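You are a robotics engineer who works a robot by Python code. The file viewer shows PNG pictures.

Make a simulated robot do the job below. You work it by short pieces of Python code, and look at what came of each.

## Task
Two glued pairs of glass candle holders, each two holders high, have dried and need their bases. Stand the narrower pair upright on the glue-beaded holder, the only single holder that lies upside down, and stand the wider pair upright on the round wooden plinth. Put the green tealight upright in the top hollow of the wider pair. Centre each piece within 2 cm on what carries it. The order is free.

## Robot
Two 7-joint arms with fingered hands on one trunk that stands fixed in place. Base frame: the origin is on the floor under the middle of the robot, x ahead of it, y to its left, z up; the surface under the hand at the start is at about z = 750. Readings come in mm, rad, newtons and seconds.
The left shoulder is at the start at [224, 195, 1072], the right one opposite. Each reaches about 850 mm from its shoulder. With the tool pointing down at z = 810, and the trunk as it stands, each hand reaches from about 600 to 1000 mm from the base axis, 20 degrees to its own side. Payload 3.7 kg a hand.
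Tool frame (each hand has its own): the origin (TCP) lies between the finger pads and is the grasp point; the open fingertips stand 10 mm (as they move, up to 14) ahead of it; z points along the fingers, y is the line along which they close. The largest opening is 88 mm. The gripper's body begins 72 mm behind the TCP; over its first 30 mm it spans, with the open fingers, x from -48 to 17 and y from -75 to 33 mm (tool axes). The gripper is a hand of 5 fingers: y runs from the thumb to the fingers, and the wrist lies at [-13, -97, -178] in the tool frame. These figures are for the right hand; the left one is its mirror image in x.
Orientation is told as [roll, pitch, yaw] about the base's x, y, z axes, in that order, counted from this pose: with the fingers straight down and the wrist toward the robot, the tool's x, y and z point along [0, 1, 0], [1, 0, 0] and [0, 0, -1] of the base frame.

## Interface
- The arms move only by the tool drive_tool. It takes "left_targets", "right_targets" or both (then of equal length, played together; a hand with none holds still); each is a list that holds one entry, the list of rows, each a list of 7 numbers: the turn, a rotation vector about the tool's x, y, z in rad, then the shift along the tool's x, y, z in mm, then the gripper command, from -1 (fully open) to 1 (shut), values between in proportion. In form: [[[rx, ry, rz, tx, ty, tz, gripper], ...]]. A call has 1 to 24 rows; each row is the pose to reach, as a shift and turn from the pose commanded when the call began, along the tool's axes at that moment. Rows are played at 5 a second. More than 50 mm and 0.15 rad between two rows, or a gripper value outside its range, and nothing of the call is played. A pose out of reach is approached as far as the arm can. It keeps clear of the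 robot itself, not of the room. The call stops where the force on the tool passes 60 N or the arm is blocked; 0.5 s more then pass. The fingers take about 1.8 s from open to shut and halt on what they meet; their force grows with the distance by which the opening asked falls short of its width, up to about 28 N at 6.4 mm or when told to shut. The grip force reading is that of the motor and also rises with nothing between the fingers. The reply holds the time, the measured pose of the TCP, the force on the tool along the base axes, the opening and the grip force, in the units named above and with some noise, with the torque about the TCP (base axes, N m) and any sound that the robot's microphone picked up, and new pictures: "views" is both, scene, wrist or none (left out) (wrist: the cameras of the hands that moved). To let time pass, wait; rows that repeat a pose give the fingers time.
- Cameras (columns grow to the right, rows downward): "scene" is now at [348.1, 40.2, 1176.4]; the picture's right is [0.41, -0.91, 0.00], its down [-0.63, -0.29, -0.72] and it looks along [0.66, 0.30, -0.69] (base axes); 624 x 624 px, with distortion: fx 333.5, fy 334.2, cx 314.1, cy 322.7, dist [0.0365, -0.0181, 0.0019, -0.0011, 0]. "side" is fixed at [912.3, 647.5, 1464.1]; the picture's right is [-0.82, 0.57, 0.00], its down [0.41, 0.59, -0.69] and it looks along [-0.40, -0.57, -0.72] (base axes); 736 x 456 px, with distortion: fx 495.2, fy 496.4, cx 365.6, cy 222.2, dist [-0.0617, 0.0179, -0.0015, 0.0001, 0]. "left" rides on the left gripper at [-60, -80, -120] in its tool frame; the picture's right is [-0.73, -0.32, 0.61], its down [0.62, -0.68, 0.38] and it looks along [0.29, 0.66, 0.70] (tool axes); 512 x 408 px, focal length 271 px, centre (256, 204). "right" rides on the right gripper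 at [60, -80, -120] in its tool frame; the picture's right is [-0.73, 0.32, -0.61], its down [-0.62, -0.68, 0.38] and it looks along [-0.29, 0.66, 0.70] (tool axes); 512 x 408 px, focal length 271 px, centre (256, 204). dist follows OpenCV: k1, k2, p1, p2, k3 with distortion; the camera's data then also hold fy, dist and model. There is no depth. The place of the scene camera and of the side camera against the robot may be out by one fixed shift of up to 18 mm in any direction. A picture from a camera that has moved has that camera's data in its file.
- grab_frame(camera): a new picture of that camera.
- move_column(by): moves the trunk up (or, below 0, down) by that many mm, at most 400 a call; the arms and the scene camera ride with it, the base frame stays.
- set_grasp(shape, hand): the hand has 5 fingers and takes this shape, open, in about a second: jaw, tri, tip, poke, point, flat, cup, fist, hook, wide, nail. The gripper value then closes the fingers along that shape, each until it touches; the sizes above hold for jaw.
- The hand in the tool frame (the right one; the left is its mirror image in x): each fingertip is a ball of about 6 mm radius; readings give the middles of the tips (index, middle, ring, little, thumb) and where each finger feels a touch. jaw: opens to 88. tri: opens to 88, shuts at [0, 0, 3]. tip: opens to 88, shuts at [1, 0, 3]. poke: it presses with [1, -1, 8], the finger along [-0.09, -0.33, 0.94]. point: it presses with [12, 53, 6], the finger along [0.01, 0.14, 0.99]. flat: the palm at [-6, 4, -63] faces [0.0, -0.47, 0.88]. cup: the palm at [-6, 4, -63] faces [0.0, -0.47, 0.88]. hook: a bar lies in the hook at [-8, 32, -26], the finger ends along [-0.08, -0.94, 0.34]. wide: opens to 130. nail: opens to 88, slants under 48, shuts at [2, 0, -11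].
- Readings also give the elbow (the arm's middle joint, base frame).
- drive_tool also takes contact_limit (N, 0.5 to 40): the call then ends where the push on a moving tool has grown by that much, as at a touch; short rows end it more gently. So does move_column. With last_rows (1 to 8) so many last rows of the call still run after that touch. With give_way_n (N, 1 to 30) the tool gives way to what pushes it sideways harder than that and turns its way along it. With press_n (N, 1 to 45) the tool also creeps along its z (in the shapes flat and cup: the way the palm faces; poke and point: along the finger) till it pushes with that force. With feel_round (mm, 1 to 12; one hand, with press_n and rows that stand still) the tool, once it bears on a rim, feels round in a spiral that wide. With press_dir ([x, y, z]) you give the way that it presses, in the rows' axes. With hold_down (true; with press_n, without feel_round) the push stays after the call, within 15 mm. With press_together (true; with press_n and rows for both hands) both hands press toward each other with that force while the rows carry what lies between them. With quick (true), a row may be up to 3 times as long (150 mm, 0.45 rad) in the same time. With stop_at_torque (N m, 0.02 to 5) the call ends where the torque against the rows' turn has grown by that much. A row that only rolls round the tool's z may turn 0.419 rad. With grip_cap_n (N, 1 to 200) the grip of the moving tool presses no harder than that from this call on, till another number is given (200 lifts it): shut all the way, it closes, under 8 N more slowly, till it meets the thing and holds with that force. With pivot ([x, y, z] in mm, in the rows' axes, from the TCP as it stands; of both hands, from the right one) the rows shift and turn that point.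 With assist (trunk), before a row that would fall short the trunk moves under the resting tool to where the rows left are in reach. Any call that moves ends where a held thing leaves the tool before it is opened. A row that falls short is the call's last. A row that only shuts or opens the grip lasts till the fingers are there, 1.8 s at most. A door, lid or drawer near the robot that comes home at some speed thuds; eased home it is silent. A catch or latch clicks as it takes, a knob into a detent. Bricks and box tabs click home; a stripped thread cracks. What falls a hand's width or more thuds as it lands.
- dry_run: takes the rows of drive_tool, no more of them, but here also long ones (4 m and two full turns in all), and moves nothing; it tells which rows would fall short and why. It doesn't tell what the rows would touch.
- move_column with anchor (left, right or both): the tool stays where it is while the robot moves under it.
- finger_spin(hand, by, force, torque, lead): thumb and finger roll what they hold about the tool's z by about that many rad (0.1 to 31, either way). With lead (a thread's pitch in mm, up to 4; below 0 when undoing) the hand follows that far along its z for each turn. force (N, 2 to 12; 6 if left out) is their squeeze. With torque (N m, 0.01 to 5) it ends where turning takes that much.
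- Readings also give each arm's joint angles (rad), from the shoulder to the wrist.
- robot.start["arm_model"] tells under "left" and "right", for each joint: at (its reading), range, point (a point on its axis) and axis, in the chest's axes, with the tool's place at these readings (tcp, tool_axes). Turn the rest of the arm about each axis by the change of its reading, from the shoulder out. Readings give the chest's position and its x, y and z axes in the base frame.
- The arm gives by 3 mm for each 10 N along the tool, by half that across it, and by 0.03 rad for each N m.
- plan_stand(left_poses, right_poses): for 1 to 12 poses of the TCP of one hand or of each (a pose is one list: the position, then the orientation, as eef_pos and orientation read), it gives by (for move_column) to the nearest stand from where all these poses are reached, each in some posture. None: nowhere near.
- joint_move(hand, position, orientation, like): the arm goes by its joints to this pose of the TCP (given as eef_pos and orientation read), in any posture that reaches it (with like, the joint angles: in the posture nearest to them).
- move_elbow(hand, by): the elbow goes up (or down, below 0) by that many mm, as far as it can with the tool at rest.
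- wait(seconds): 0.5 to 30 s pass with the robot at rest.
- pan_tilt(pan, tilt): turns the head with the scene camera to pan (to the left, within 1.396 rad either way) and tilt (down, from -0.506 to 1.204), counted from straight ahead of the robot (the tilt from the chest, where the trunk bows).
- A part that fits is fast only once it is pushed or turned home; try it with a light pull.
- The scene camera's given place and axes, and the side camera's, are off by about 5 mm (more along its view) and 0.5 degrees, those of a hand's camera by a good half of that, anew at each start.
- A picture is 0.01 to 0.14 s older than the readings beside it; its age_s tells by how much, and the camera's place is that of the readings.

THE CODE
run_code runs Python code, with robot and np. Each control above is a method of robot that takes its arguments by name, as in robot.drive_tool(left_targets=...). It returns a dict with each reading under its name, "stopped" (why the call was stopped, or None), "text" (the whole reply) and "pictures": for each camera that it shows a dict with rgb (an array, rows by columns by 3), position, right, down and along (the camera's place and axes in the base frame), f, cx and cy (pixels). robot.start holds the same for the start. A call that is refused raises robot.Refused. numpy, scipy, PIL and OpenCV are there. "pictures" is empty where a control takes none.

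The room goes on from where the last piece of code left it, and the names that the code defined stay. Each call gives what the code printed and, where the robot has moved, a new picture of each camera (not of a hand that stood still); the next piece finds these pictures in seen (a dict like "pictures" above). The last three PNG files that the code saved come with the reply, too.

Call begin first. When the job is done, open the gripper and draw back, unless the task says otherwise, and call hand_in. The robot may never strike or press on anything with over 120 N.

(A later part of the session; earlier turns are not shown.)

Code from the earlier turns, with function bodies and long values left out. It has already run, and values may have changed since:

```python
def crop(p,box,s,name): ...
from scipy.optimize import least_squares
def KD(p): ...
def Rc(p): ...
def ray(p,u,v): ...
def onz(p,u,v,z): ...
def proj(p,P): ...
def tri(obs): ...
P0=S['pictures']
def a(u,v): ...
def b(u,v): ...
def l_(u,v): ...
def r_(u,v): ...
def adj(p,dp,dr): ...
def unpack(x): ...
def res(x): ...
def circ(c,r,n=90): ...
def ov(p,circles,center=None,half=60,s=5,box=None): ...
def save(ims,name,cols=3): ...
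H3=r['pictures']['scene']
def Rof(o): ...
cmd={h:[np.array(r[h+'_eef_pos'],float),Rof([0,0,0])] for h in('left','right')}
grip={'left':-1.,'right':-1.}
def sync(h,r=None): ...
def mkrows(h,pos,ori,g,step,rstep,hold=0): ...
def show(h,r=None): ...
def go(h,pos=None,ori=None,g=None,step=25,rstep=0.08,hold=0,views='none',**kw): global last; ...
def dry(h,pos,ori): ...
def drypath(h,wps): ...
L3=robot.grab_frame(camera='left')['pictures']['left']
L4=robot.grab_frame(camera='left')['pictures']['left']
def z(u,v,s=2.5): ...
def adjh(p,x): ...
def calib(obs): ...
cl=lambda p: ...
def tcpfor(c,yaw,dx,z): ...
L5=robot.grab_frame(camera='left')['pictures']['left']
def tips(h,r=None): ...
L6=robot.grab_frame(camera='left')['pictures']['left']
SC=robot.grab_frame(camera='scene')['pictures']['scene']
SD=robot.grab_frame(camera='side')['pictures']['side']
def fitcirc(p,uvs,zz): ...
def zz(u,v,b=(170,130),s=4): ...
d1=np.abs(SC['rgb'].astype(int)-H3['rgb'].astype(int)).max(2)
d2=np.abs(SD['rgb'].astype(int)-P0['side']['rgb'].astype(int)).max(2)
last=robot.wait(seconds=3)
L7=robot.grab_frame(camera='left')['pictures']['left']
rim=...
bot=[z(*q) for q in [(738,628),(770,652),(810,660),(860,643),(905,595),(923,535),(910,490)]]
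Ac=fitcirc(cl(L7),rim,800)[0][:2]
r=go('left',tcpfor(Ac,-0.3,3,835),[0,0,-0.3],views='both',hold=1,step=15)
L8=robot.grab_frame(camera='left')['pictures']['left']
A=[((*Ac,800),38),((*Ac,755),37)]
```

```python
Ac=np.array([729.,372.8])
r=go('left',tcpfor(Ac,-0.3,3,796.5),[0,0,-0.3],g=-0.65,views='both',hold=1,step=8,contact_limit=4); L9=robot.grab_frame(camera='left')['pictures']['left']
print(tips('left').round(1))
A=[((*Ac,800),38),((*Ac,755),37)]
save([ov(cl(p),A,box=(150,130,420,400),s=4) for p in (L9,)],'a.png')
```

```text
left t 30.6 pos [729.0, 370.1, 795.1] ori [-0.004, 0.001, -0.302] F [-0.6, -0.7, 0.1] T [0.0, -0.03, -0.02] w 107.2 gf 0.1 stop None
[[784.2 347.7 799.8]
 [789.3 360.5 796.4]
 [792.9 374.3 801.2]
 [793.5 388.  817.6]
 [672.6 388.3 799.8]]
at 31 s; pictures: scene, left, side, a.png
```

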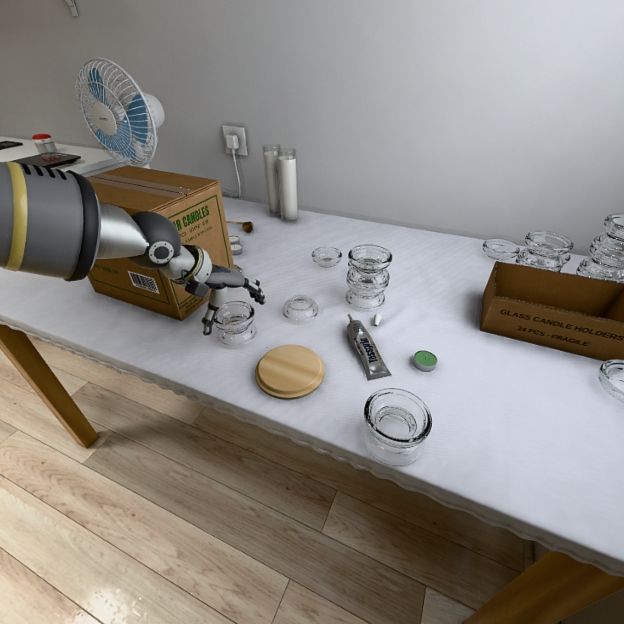

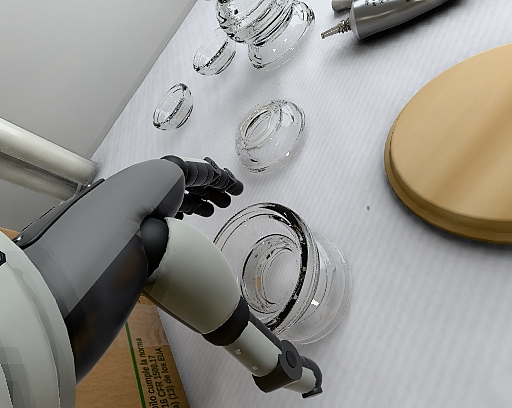

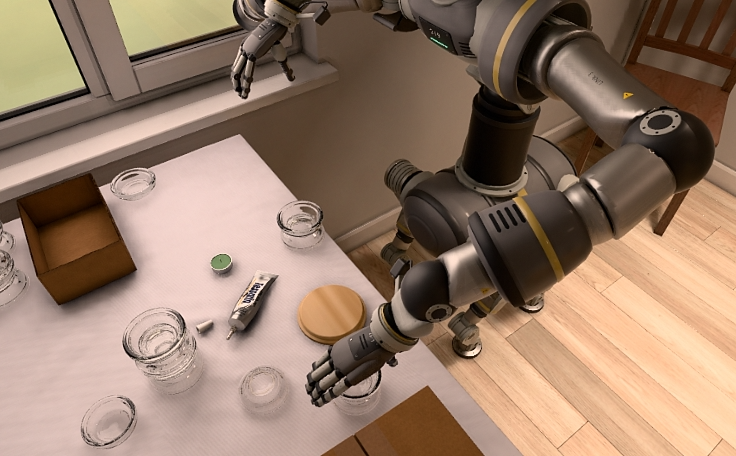

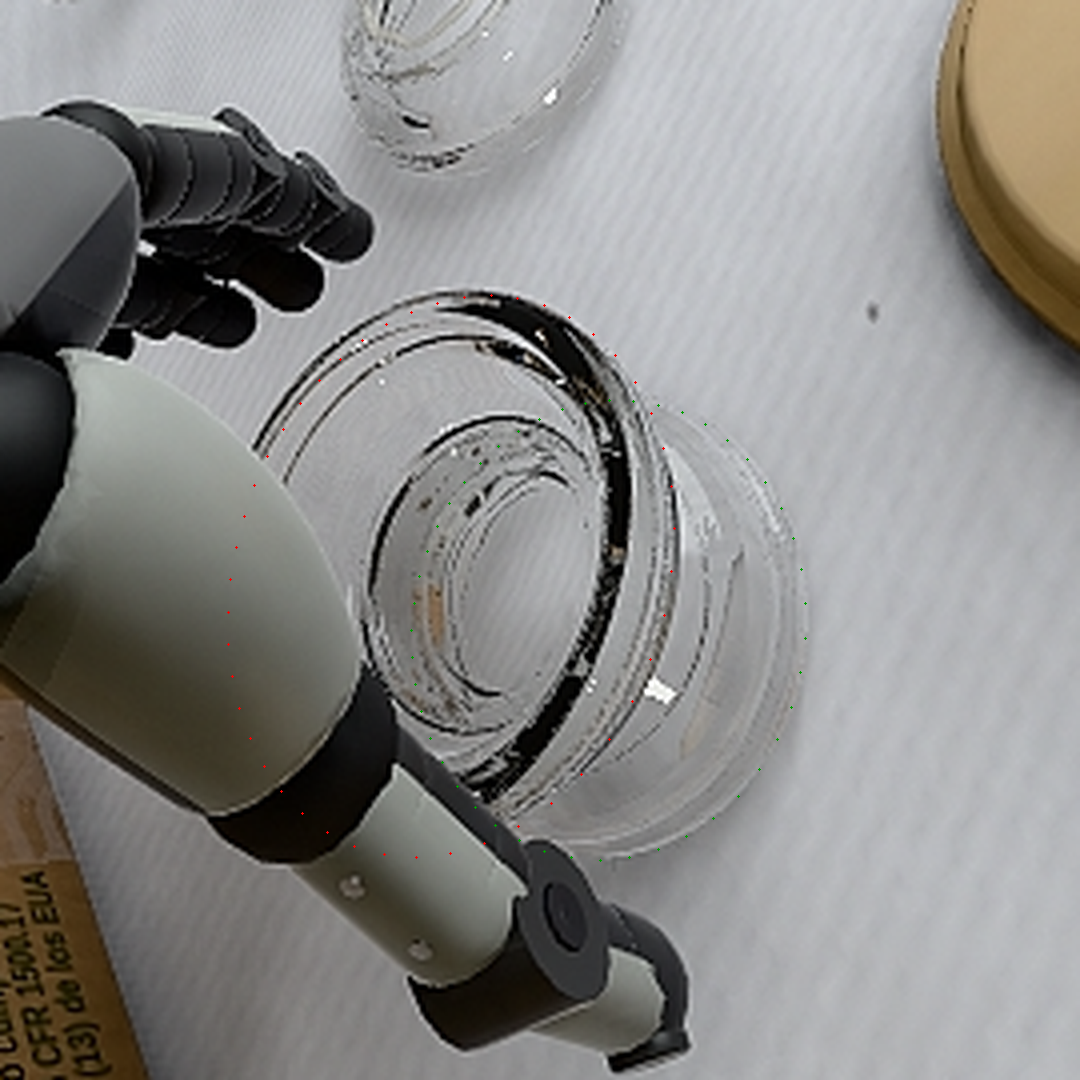

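```python
go('left',tcpfor(Ac,-0.3,3,798.5),[0,0,-0.3],g=-0.35,hold=1)
F0=robot.wait(seconds=1)['left_wrist_force']; print(F0)
r=go('left',g=1,hold=3,grip_cap_n=14,views='both'); print(r['text'][:900]); L10=r['pictures']['left']
save([ov(cl(p),A,box=(150,130,420,400),s=4) for p in (L10,)],'a.png')
```

```text
left t 31.5 pos [728.6, 370.4, 797.3] ori [-0.004, -0.001, -0.302] F [-0.1, 1.3, -0.2] T [0.04, 0.02, 0.05] w 90.0 gf 0.0 stop None
[0.5, -0.3, -0.7]
left t 34.4 pos [728.3, 370.6, 797.2] ori [-0.004, 0.001, -0.302] F [-1.2, 0.4, -0.4] T [-0.01, 0.04, 0.02] w 71.8 gf 14.5 stop None
time: 34.4
left_eef_pos: [728.3, 370.6, 797.2]
left_orientation: [-0.004, 0.001, -0.302]
left_wrist_force: [-1.2, 0.4, -0.4]
left_mean force: [0.02, -0.04, -0.03]
left_torque: [-0.01, 0.04, 0.02]
left_width: 71.8
left_grip_force: 14.5
left_shape: wide
left_fingertips: [[-5.3, 38.5, 4.2], [9.0, 38.7, 3.5], [23.3, 35.0, 0.0], [36.0, 35.6, -11.1], [-0.2, -42.0, 3.8]]
left_touch: [[-4.5, 35.6, -0.4], [8.2, 35.6, 2.5], [20.6, 31.6, -0.3], -, [-1.2, -38.0, -2.6]]
left_joint angles: [-0.508, 2.0, 0.702, 1.653, 1.595, -0.447, 0.192]
left_elbow: [374.7, 490.6, 1115.6]
right_eef_pos: [585.2, -124.4, 971.0]
right_orientation: [0.0, 0.0, 0.0]
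right_wrist_force: [0.2, -0.5, 0.1]
right_mean force: [-0.13, 0.12, -0.09]
right_torque: [-0.02, 0.04, -0.01]
right_width: 87.6
right_grip_force: 0.1
right_shape: jaw
right_fingertips: [[4.8, 48.5, 1.4], [-8.7, 49.9, 3.3], [-23.6, 49.6, 0.7], [-35.9, 48.0, -16.
at 34 s; pictures: scene, left, side, a.png
```

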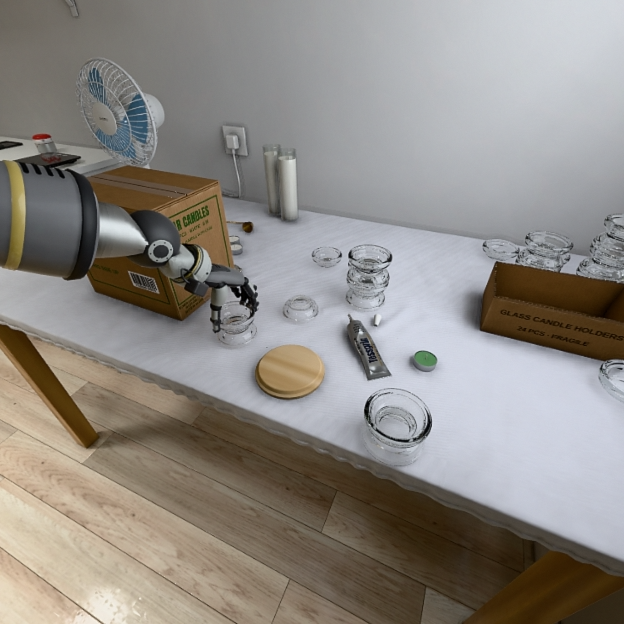

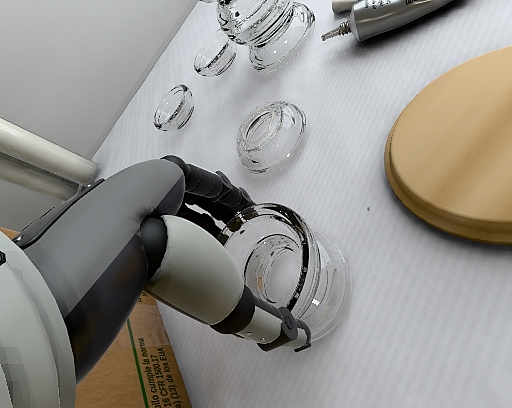

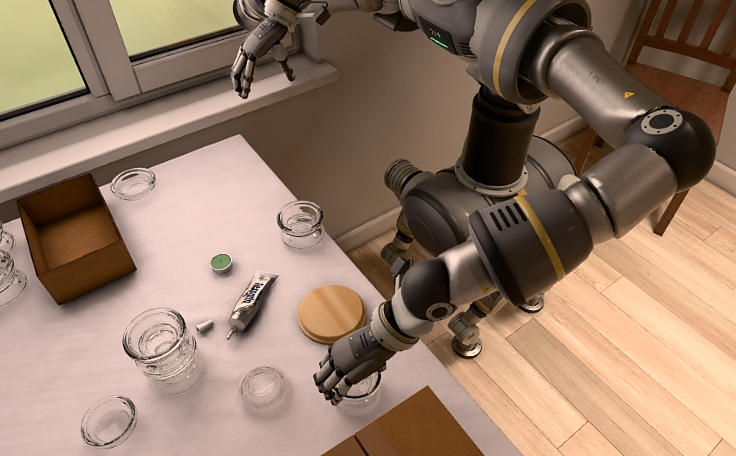

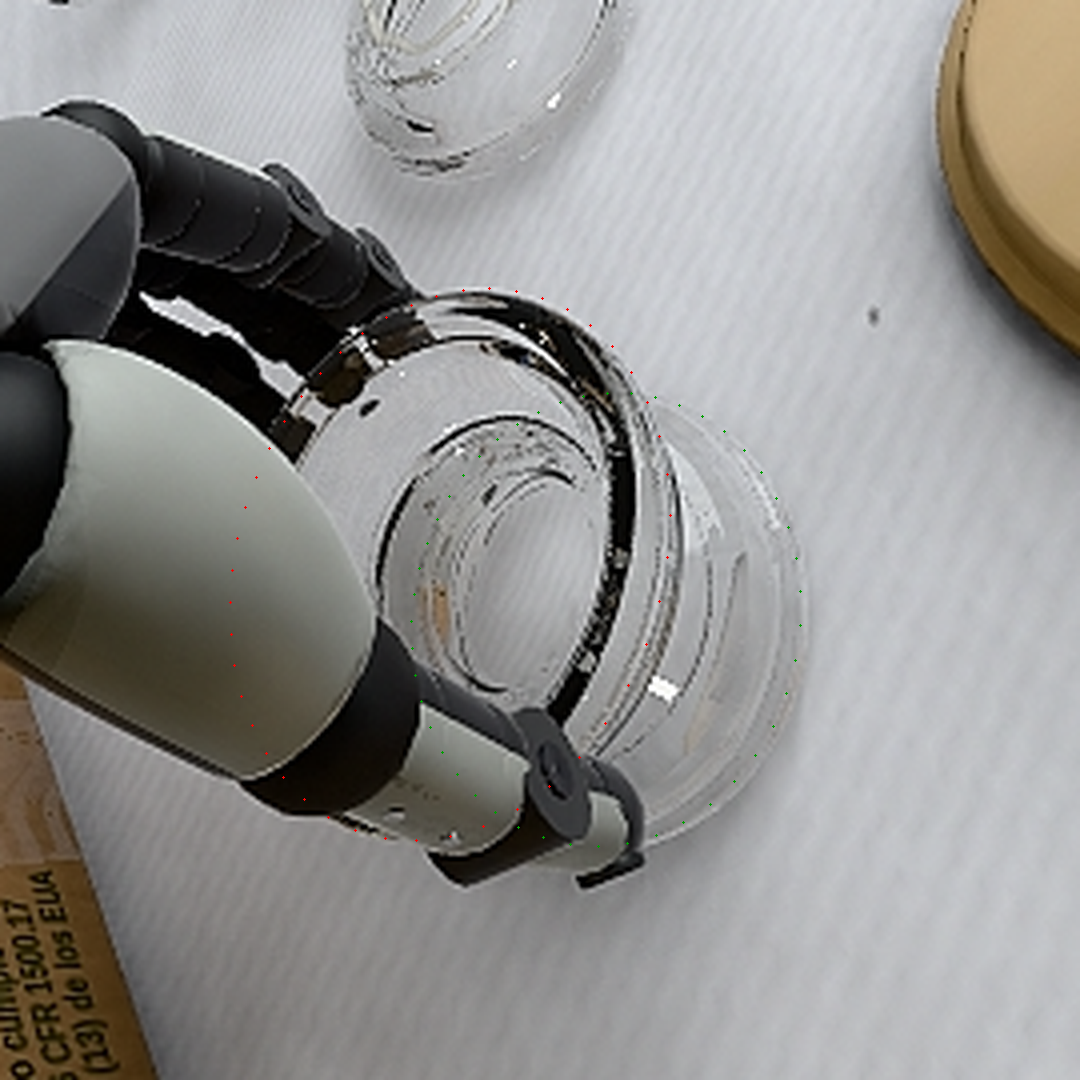

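```python
p=cmd['left'][0].copy()
go('left',p+[0,0,12],step=3,hold=1)
r=robot.wait(seconds=1); print(r['left_wrist_force'],r.get('left_mean force'),r['left_touch'])
r=go('left',p+[0,0,55],step=8,hold=3,views='both'); print(r['left_mean force'],r['left_touch'])
L11=r['pictures']['left']
def held(h,loc,r=None):
    r=r or last; return np.array(r[h+'_eef_pos'])+Rof(r[h+'_orientation'])@np.array(loc,float)
A=[(held('left',[2.2,-1.1,-2.5]),38),(held('left',[2.2,-1.1,42]),37)]
save([ov(cl(L11),A,box=(150,130,420,400),s=3),ov(r['pictures']['scene'],[],box=(170,220,305,355),s=6)],'a.png')
```

```text
left t 35.7 pos [728.6, 369.3, 809.8] ori [-0.004, -0.001, -0.302] F [-1.0, -1.1, -2.8] T [-0.03, -0.02, -0.02] w 71.8 gf 14.1 stop None
[0.7, -0.2, -1.9] [0.11, -0.03, -2.25] [[-4.8, 35.3, 0.1], [9.2, 35.5, 1.8], [20.4, 31.8, 0.0], None, [-0.3, -38.2, -2.8]]
left t 38.6 pos [728.0, 367.6, 852.9] ori [-0.004, -0.001, -0.302] F [0.0, -1.0, -2.3] T [-0.03, -0.02, 0.03] w 72.2 gf 13.9 stop None
[-0.11, 0.36, -2.57] [[-4.8, 35.4, 1.0], [9.1, 35.1, 2.7], [21.2, 31.7, -0.8], None, [-0.1, -38.6, -2.5]]
at 39 s; pictures: scene, left, side, a.png
```

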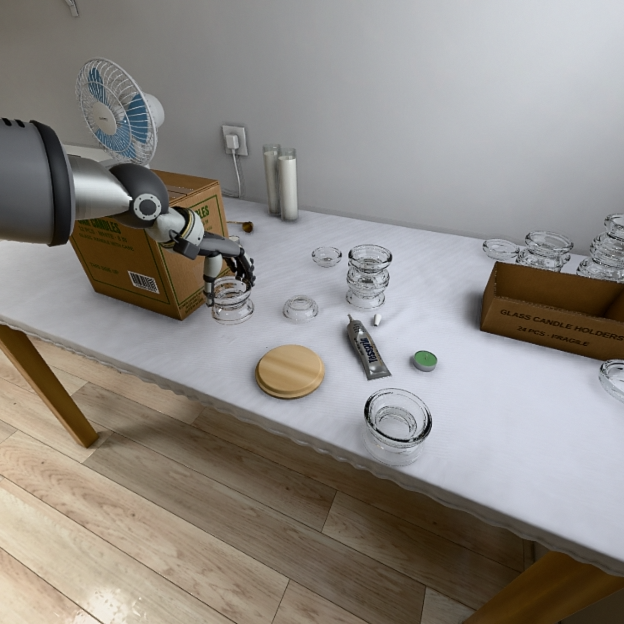

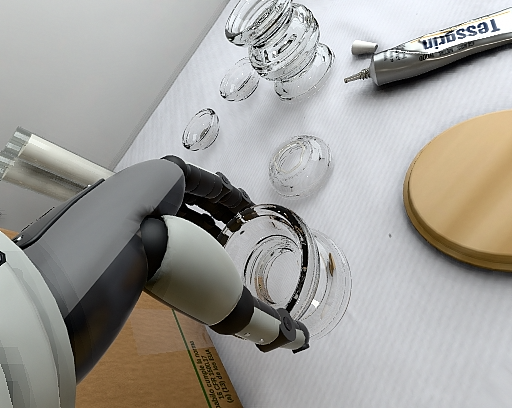

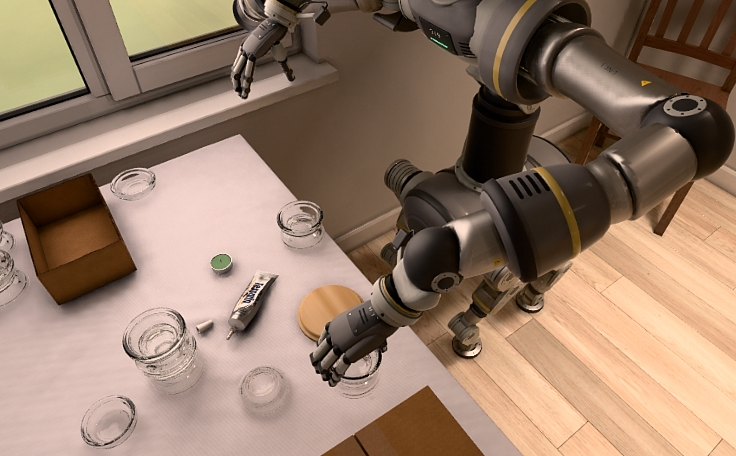

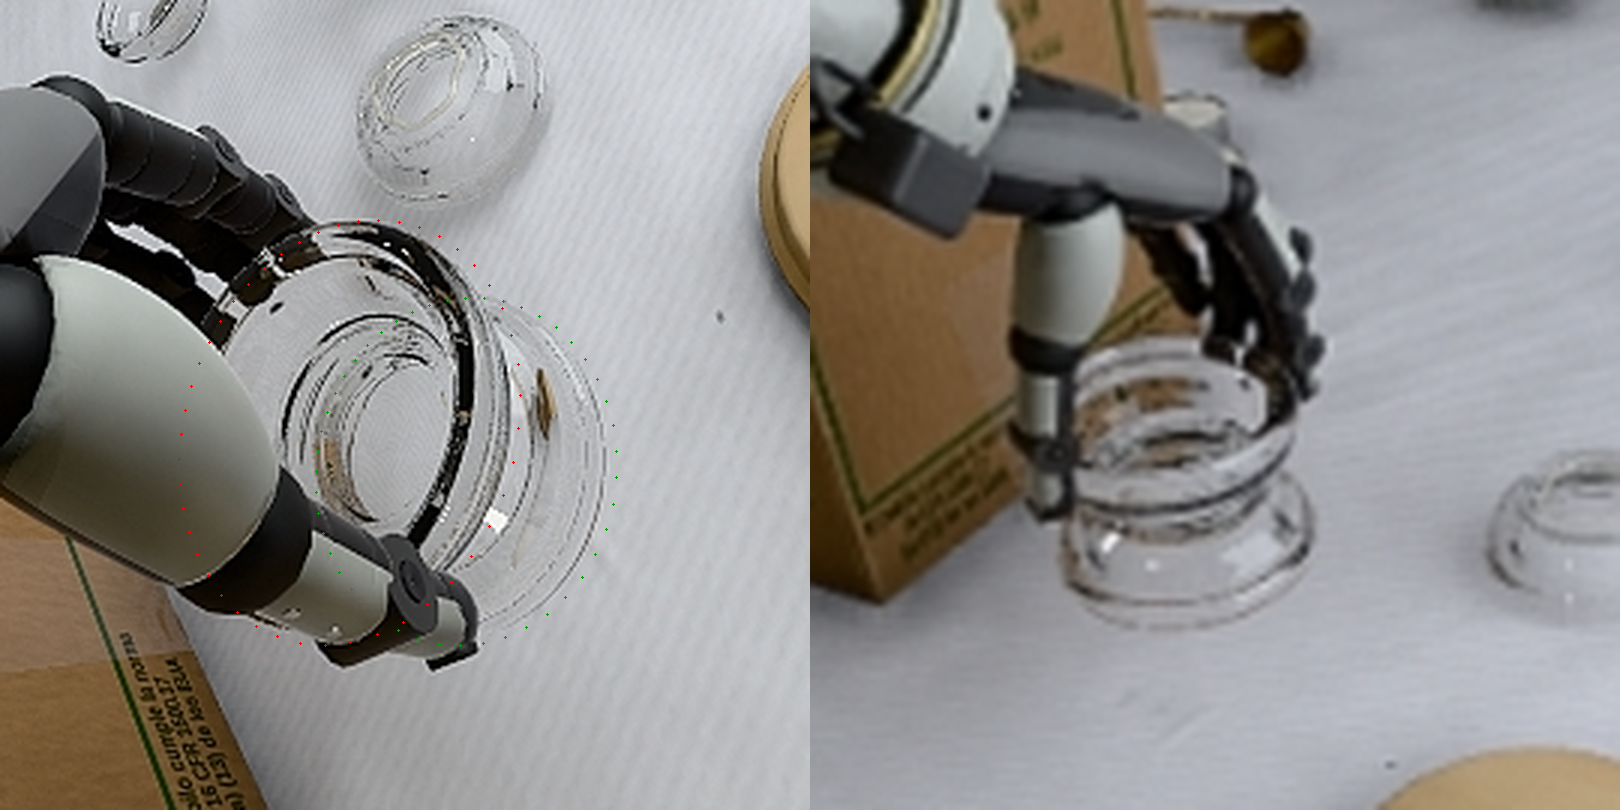

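```python
o4=[z(*q) for q in [(720,705),(738,640),(785,600),(835,592),(900,618),(940,670),(949,720),(925,790),(880,822),(835,833),(775,815),(735,770)]]
o3=[z(*q) for q in [(707,590),(725,535),(765,504),(810,495),(865,515),(897,560),(903,600),(880,660),(840,688),(800,695),(745,675),(715,635)]]
print(fitcirc(cl(L4),o4,755),fitcirc(cl(L3),o3,755))
Ic=np.array([841.5,295.])
I=[((*Ic,776),18),((*Ic,755),36)]
save([ov(cl(p),I,(*Ic,770),62,4) for p in (L3,L4,L8,L11)],'a.png',cols=4)
def tcp_at(h,loc,c,ori,zt):
    off=Rof(ori)@np.array(loc,float); return np.array([c[0]-off[0],c[1]-off[1],zt])
tgt=tcp_at('left',[2.5,-1,0],Ic,[0,0,-0.3],850)
r=go('left',tgt,step=12,hold=3,views='both'); print(r['left_mean force'],r['left_touch'])
L12=r['pictures']['left']
A=[(held('left',[2.2,-1.1,42]),37)]
save([ov(cl(L12),I+A,box=(150,130,420,400),s=3),ov(r['pictures']['scene'],[],box=(235,200,370,335),s=6)],'b.png')
```

```text
(array([844.5, 294.6,  38.9]), array([ 0.1,  1.3,  0.4, -0.9, -1.2,  0.2,  0.8,  1. , -0.3, -0.3, -0.5,
       -0.5])) (array([845.1, 295.5,  40.3]), array([ 0.3,  3.1,  1.1, -1.1, -2.4, -1.1,  0.7,  2.4,  1.4, -0.2, -2.2,
       -2. ]))
left t 41.9 pos [843.1, 291.8, 849.1] ori [-0.004, -0.001, -0.302] F [-0.5, 1.1, -1.7] T [-0.03, 0.01, 0.02] w 71.0 gf 14.7 stop None
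[0.29, -0.26, -2.42] [[-5.4, 36.1, -0.2], [8.9, 34.7, 1.4], [20.8, 31.1, -0.4], None, [-1.9, -37.8, -3.2]]
at 42 s; pictures: scene, left, side, a.png, b.png
```

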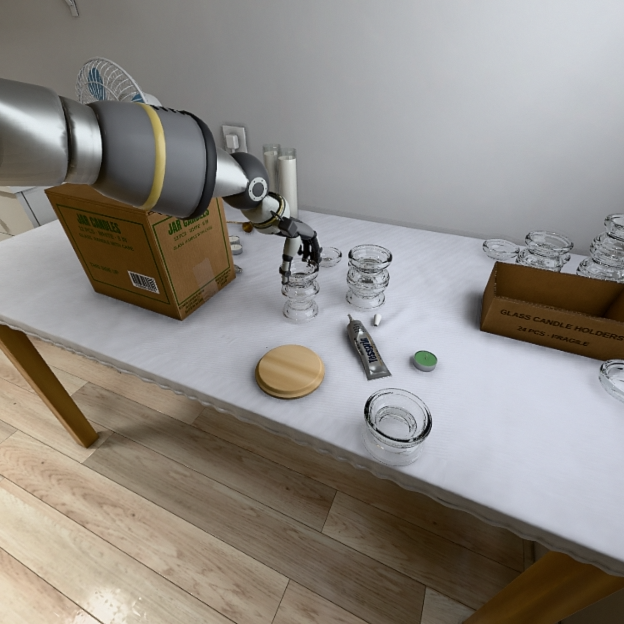

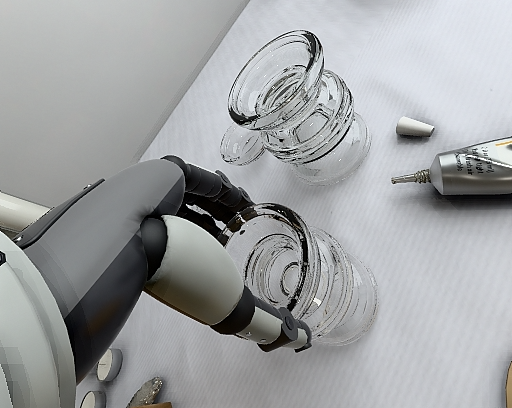

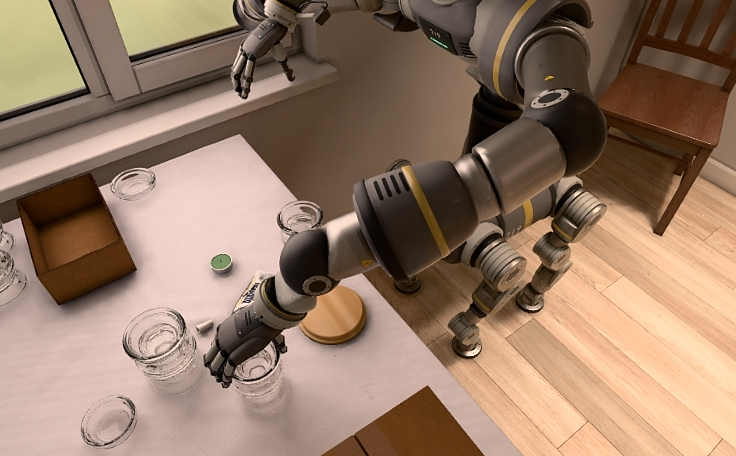

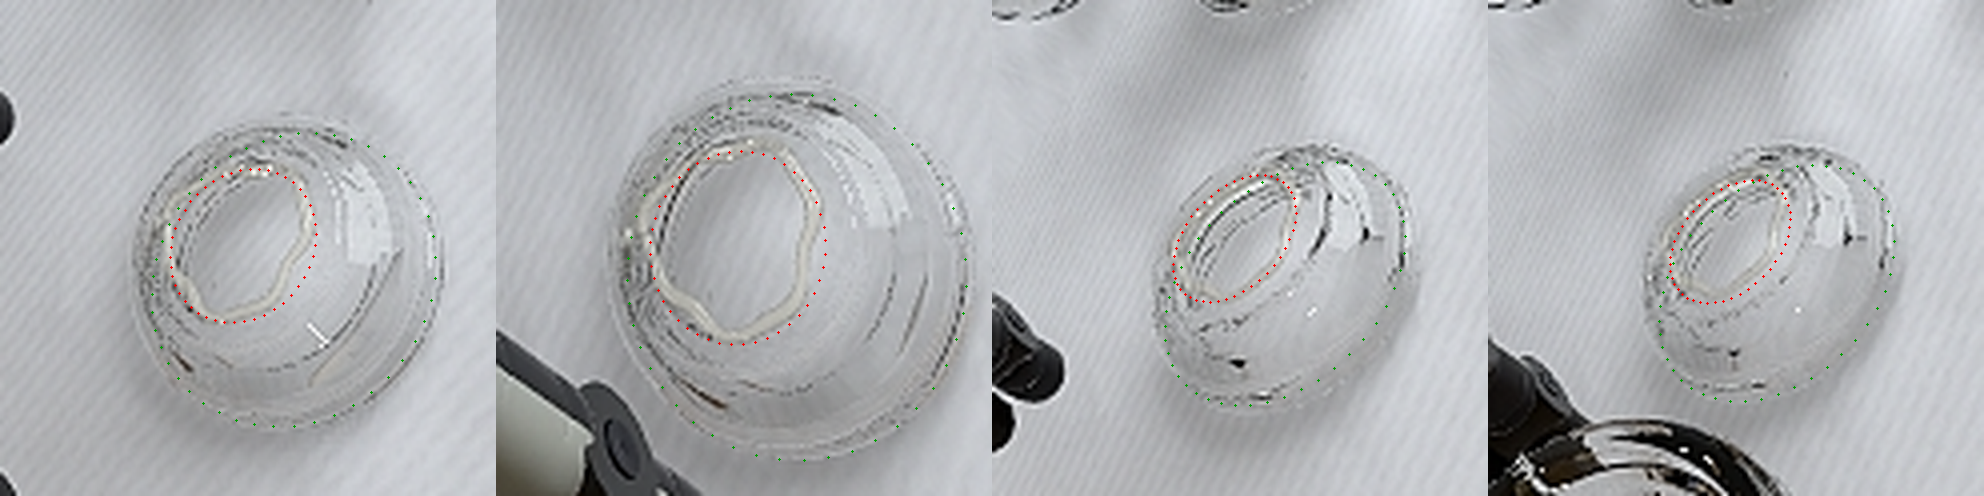

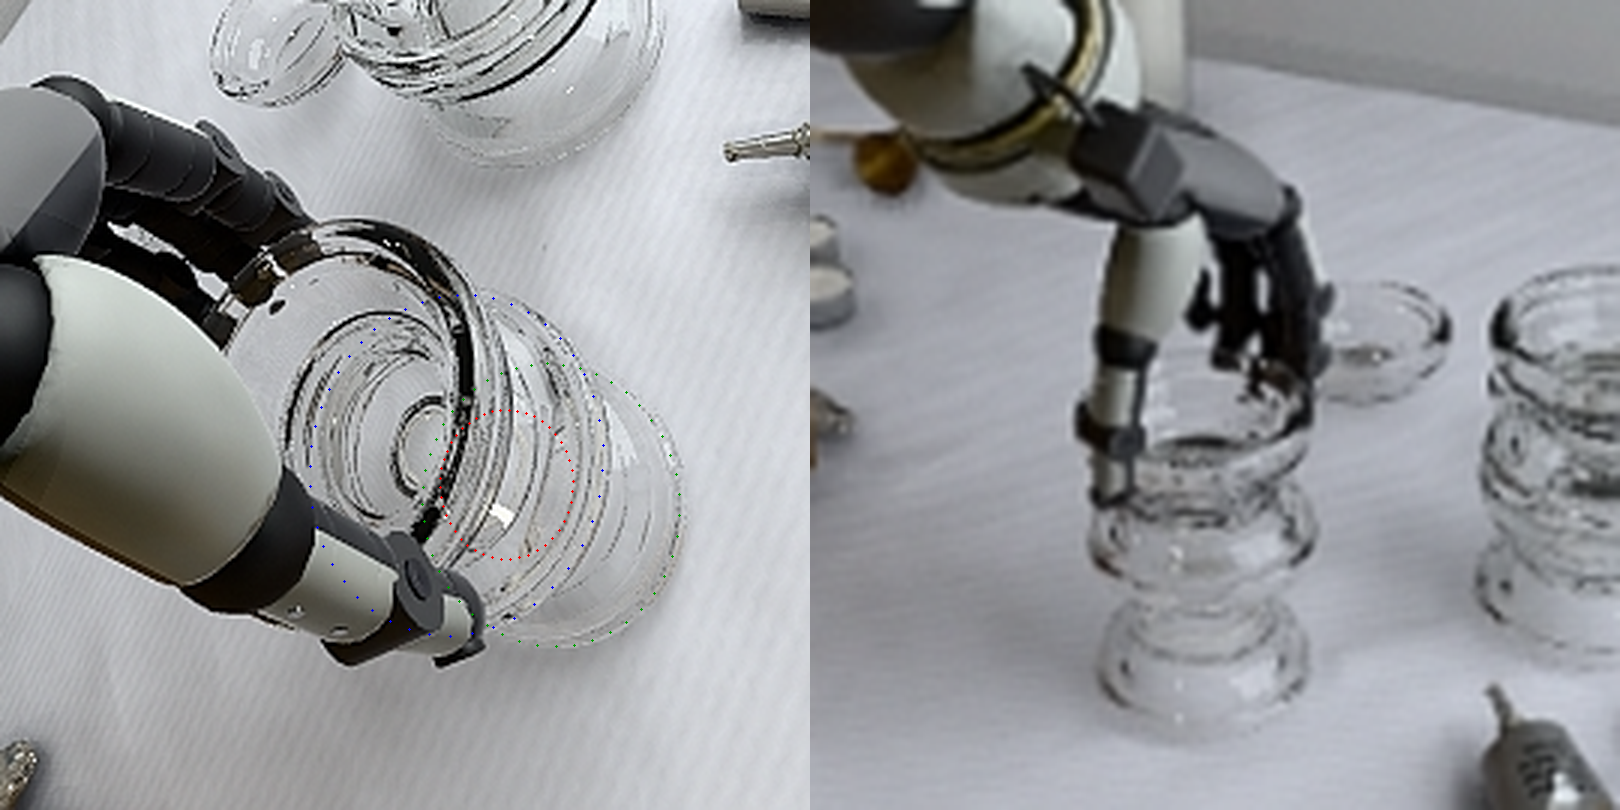

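```python
p=cmd['left'][0].copy()
go('left',[p[0]-0.5,p[1],831],step=5,hold=1,contact_limit=3)
r=go('left',[p[0]-0.5,p[1],803],step=1.4,contact_limit=2.5,views='both')
r2=robot.wait(seconds=1); print(r2['left_eef_pos'],r2['left_mean force'],r2['left_torque'],r2['left_touch'])
L13=r['pictures']['left']
A=[(held('left',[2.2,-1.1,42]),37)]
save([ov(cl(L13),I+A,box=(150,130,420,400),s=3),ov(r['pictures']['scene'],[],box=(235,200,370,335),s=6)],'b.png')
```

```text
left t 43.3 pos [842.4, 292.0, 828.9] ori [-0.004, -0.001, -0.302] F [0.1, 0.2, -2.7] T [0.01, -0.01, 0.0] w 70.8 gf 14.2 stop None
!! deviation stopped in row 12 (left hand): the force on the tool changed by as much as was asked; the commanded pose now lies on the row's line, as far along as the tool got
time: 46.3
left_eef_pos: [841.7, 292.5, 815.9]
left_orientation: [-0.004, 0.001, -0.302]
left_wrist_force: [-0.3, 0.2, -1.3]
left_torque: [0.04, 0.05, 0.0]
left_width: 69.9
left_grip_force: 14.1
left_shape: wide
left_fingertips: [[-4.9, 38.5, 3.4], [8.4, 38.3, 3.7], [23.3, 35.0, 0.0], [36.0, 35.6, -11.1], [0.3, -42.7, 3.3]]
left_touch: [[-5.0, 35.3, 0.4], [9.6, 34.7, 1.6], [21.3, 30.8, 0.5], -, [0.8, -37.6, -2.9]]
left_joint angles: [-0.686, 2.386, 0.866, 1.264, 1.861, -0.492, 0.112]
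left_elbow: [479.3, 403.4, 1115.4]
right_eef_pos: [585.3, -124.5, 970.8]
right_orientation: [0.0, 0.0, 0.0]
rig
left t 46.3 pos [841.7, 292.5, 815.9] ori [-0.004, 0.001, -0.302] F [-0.3, 0.2, -1.3] T [0.04, 0.05, 0.0] w 69.9 gf 14.1 stop stopped in row 12 (left hand): the force on the tool changed by as much as was asked; the commanded pose now lies on the row's line, as far along as the tool got
[841.6, 292.5, 816.4] [-0.78, 0.14, -1.29] [0.06, 0.07, 0.0] [[-5.8, 34.7, 0.0], [8.9, 33.8, 2.2], [20.7, 31.0, -0.6], None, [0.1, -38.6, -3.9]]
at 47 s; pictures: scene, left, side, b.png
```

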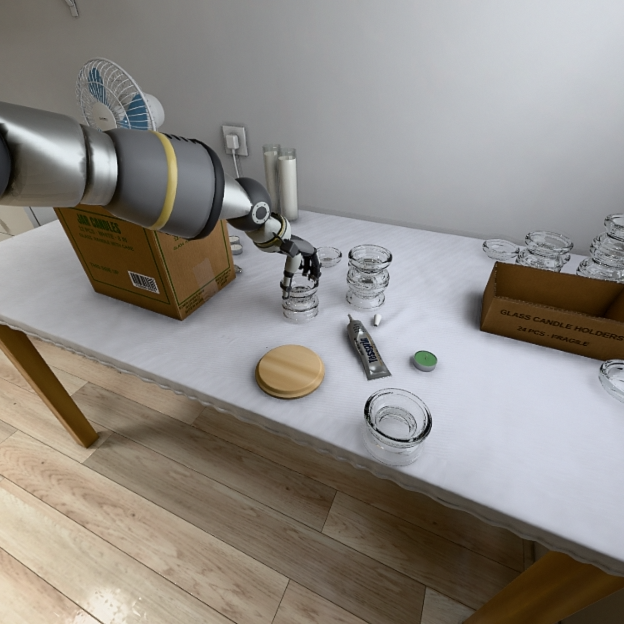

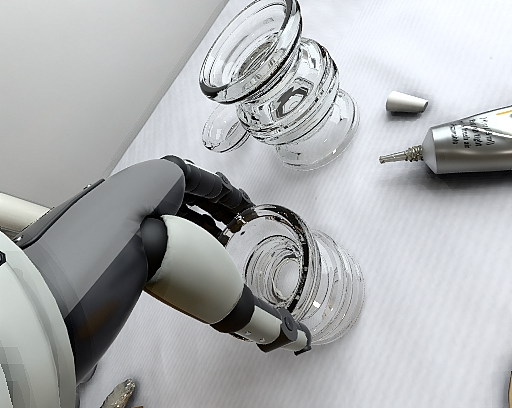

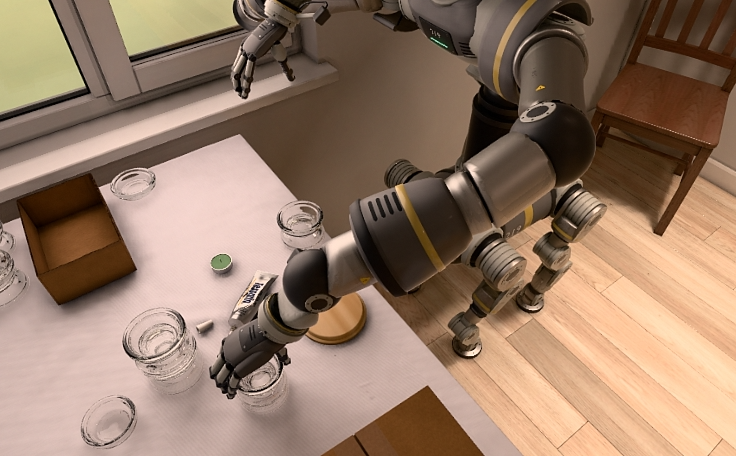

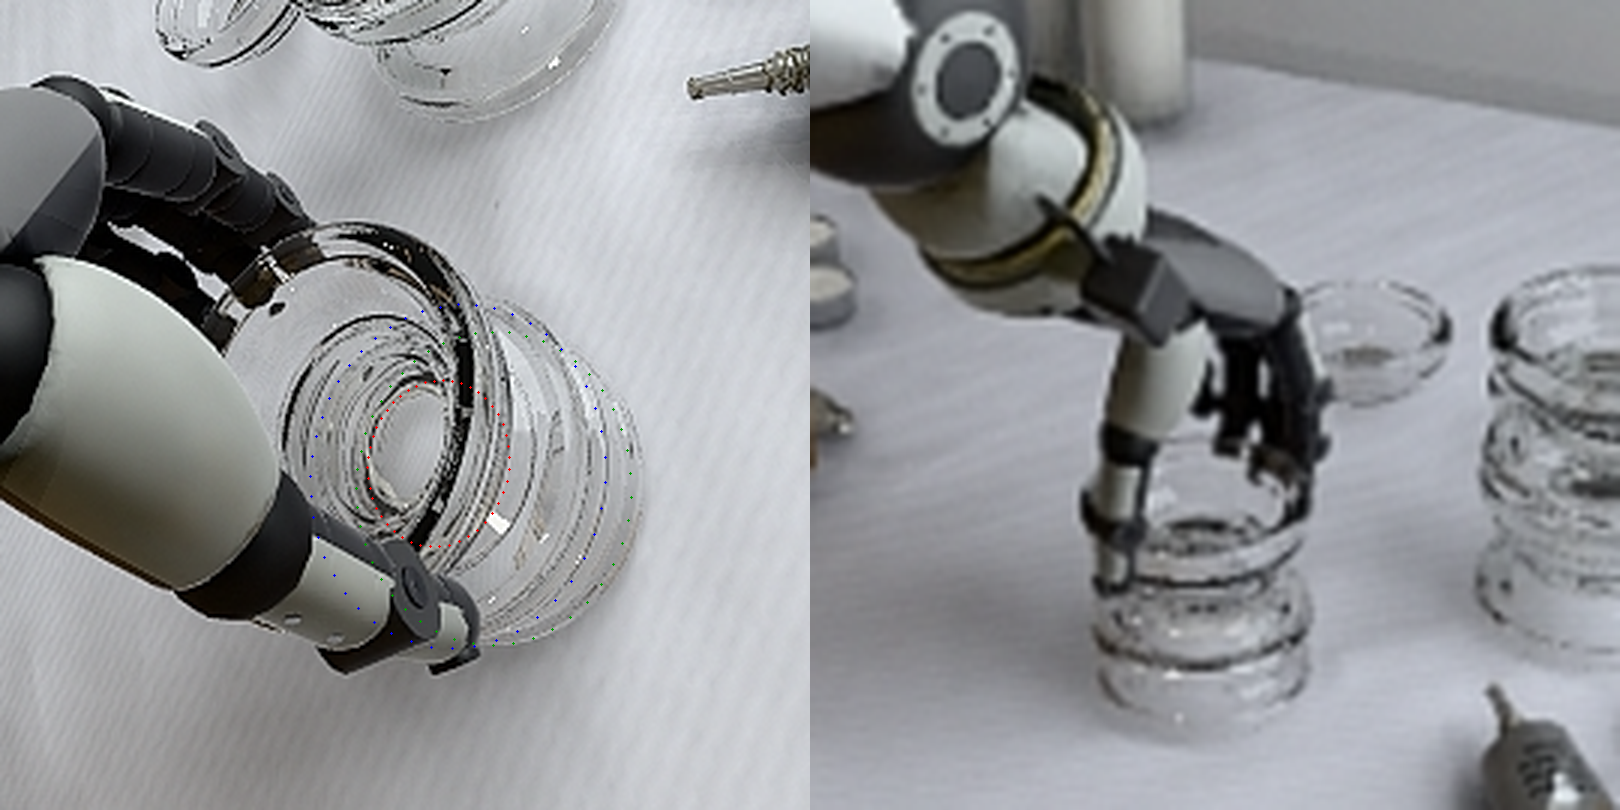

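```python
for k in range(5):
    p=cmd['left'][0].copy(); F=np.array(r2['left_mean force'])
    if F[2]>0.5: break
    go('left',p+[np.clip(F[0]*0.6,-.7,.7),np.clip(F[1]*0.6,-.7,.7),-0.9],hold=0)
    r2=robot.wait(seconds=0.8); print(r2['left_eef_pos'],r2['left_mean force'],r2['left_torque'])
L14=robot.grab_frame(camera='left')['pictures']['left']; SC=robot.grab_frame(camera='scene')['pictures']['scene']
A=[(held('left',[2.2,-1.1,42]),37)]
save([ov(cl(L14),I+A,box=(150,130,420,400),s=3),ov(SC,[],box=(235,200,370,335),s=6)],'b.png')
```

```text
left t 47.6 pos [841.6, 292.5, 816.2] ori [-0.002, 0.002, -0.304] F [-1.2, 0.2, 0.9] T [0.02, 0.07, -0.01] w 71.8 gf 14.3 stop None
[841.4, 292.5, 816.0] [-0.25, 0.43, 1.75] [0.01, 0.06, -0.03]
at 48 s; pictures: scene, side, b.png
```

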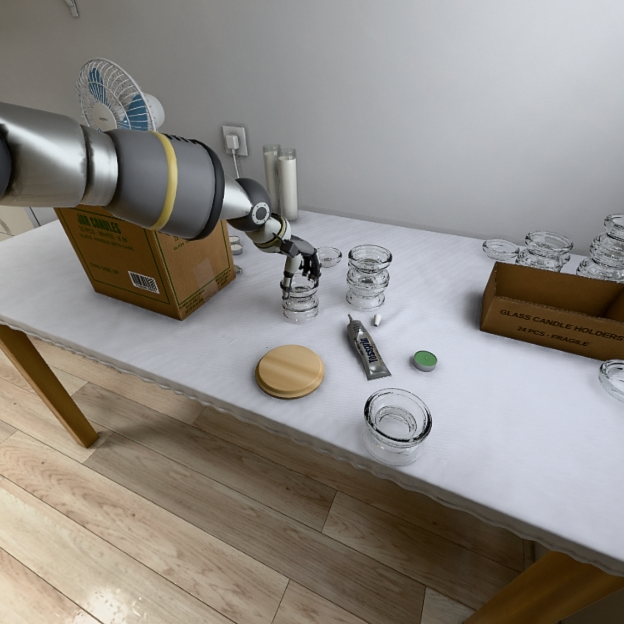

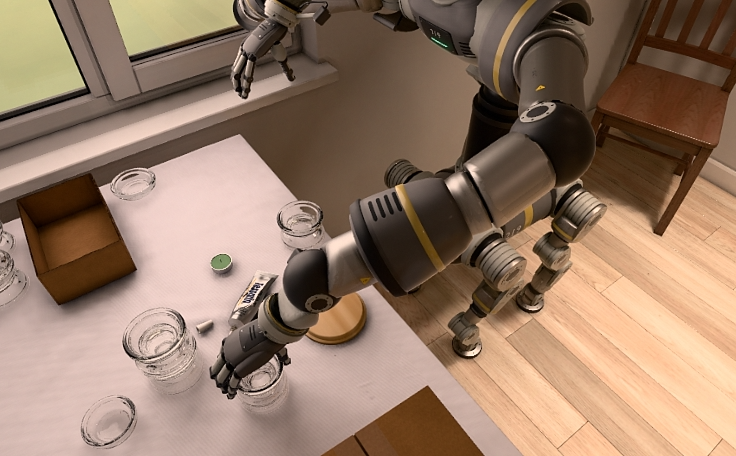

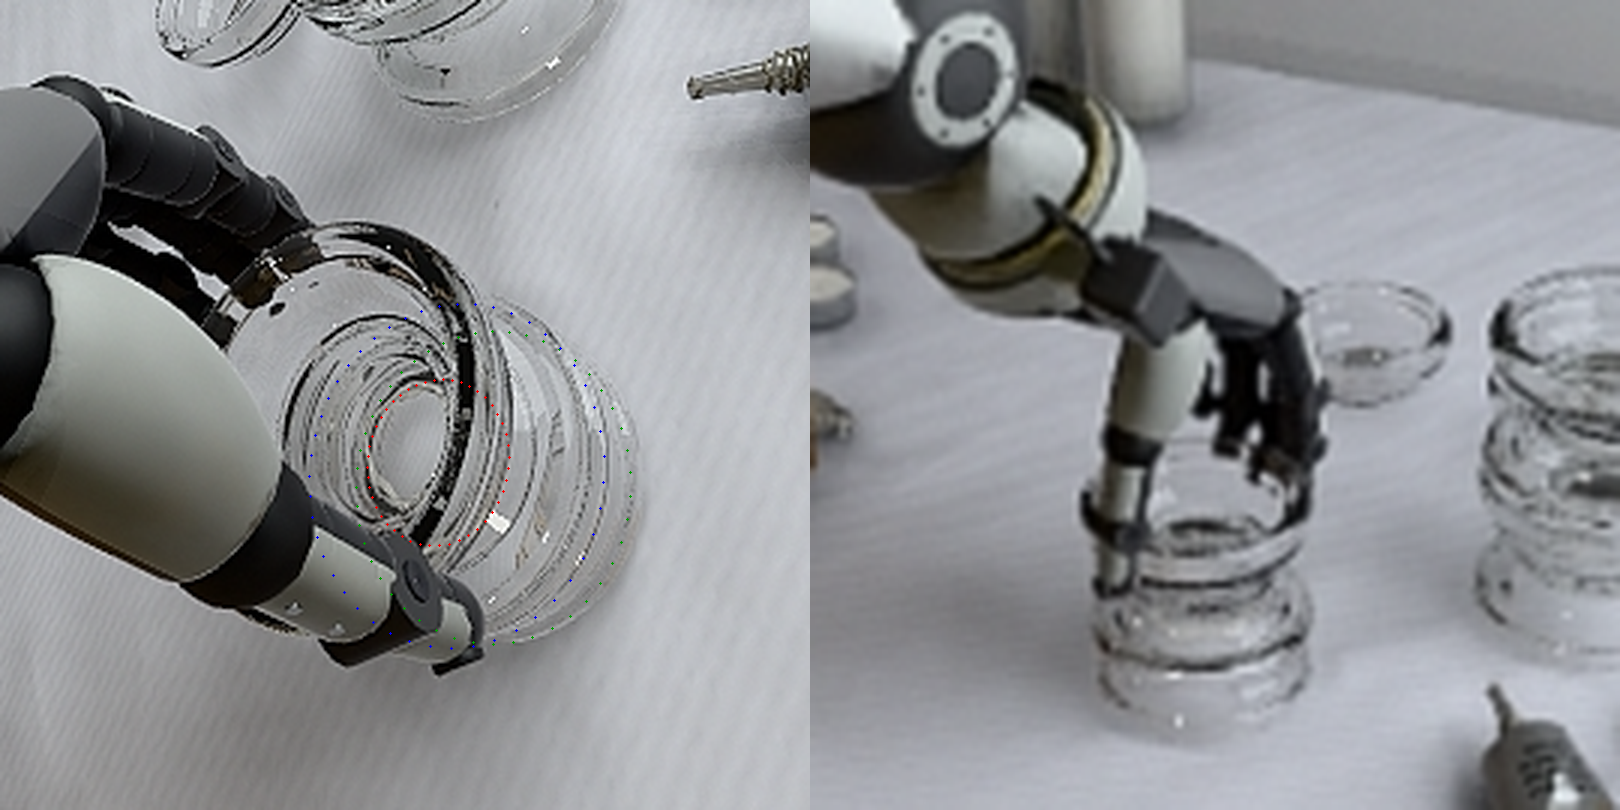

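```python
def gramp(h,g0,g1,n,**kw):
    global last
    rows=[[0,0,0,0,0,0,float(g)] for g in np.linspace(g0,g1,n)]
    last=robot.drive_tool(**{h+'_targets':[rows]},**kw); grip[h]=g1; show(h); return last
r=gramp('left',0.0,-0.6,8,views='both'); print(r['left_touch'] if 'left_touch' in r else None, r['left_fingertips'])
L15=r['pictures']['left']
save([ov(cl(L15),I+A,box=(150,130,420,400),s=3),ov(r['pictures']['scene'],[],box=(235,200,370,335),s=6)],'b.png')
```

```text
left t 62.0 pos [841.5, 292.5, 816.1] ori [-0.002, 0.001, -0.302] F [-0.1, -0.2, -0.3] T [-0.01, 0.03, 0.01] w 97.5 gf 0.0 stop None
None [[-5.1, 55.2, -0.3], [9.2, 57.7, -1.4], [23.6, 58.7, -4.5], [35.5, 56.5, -21.7], [0.1, -57.7, -2.6]]
at 62 s; pictures: scene, left, side, b.png
```

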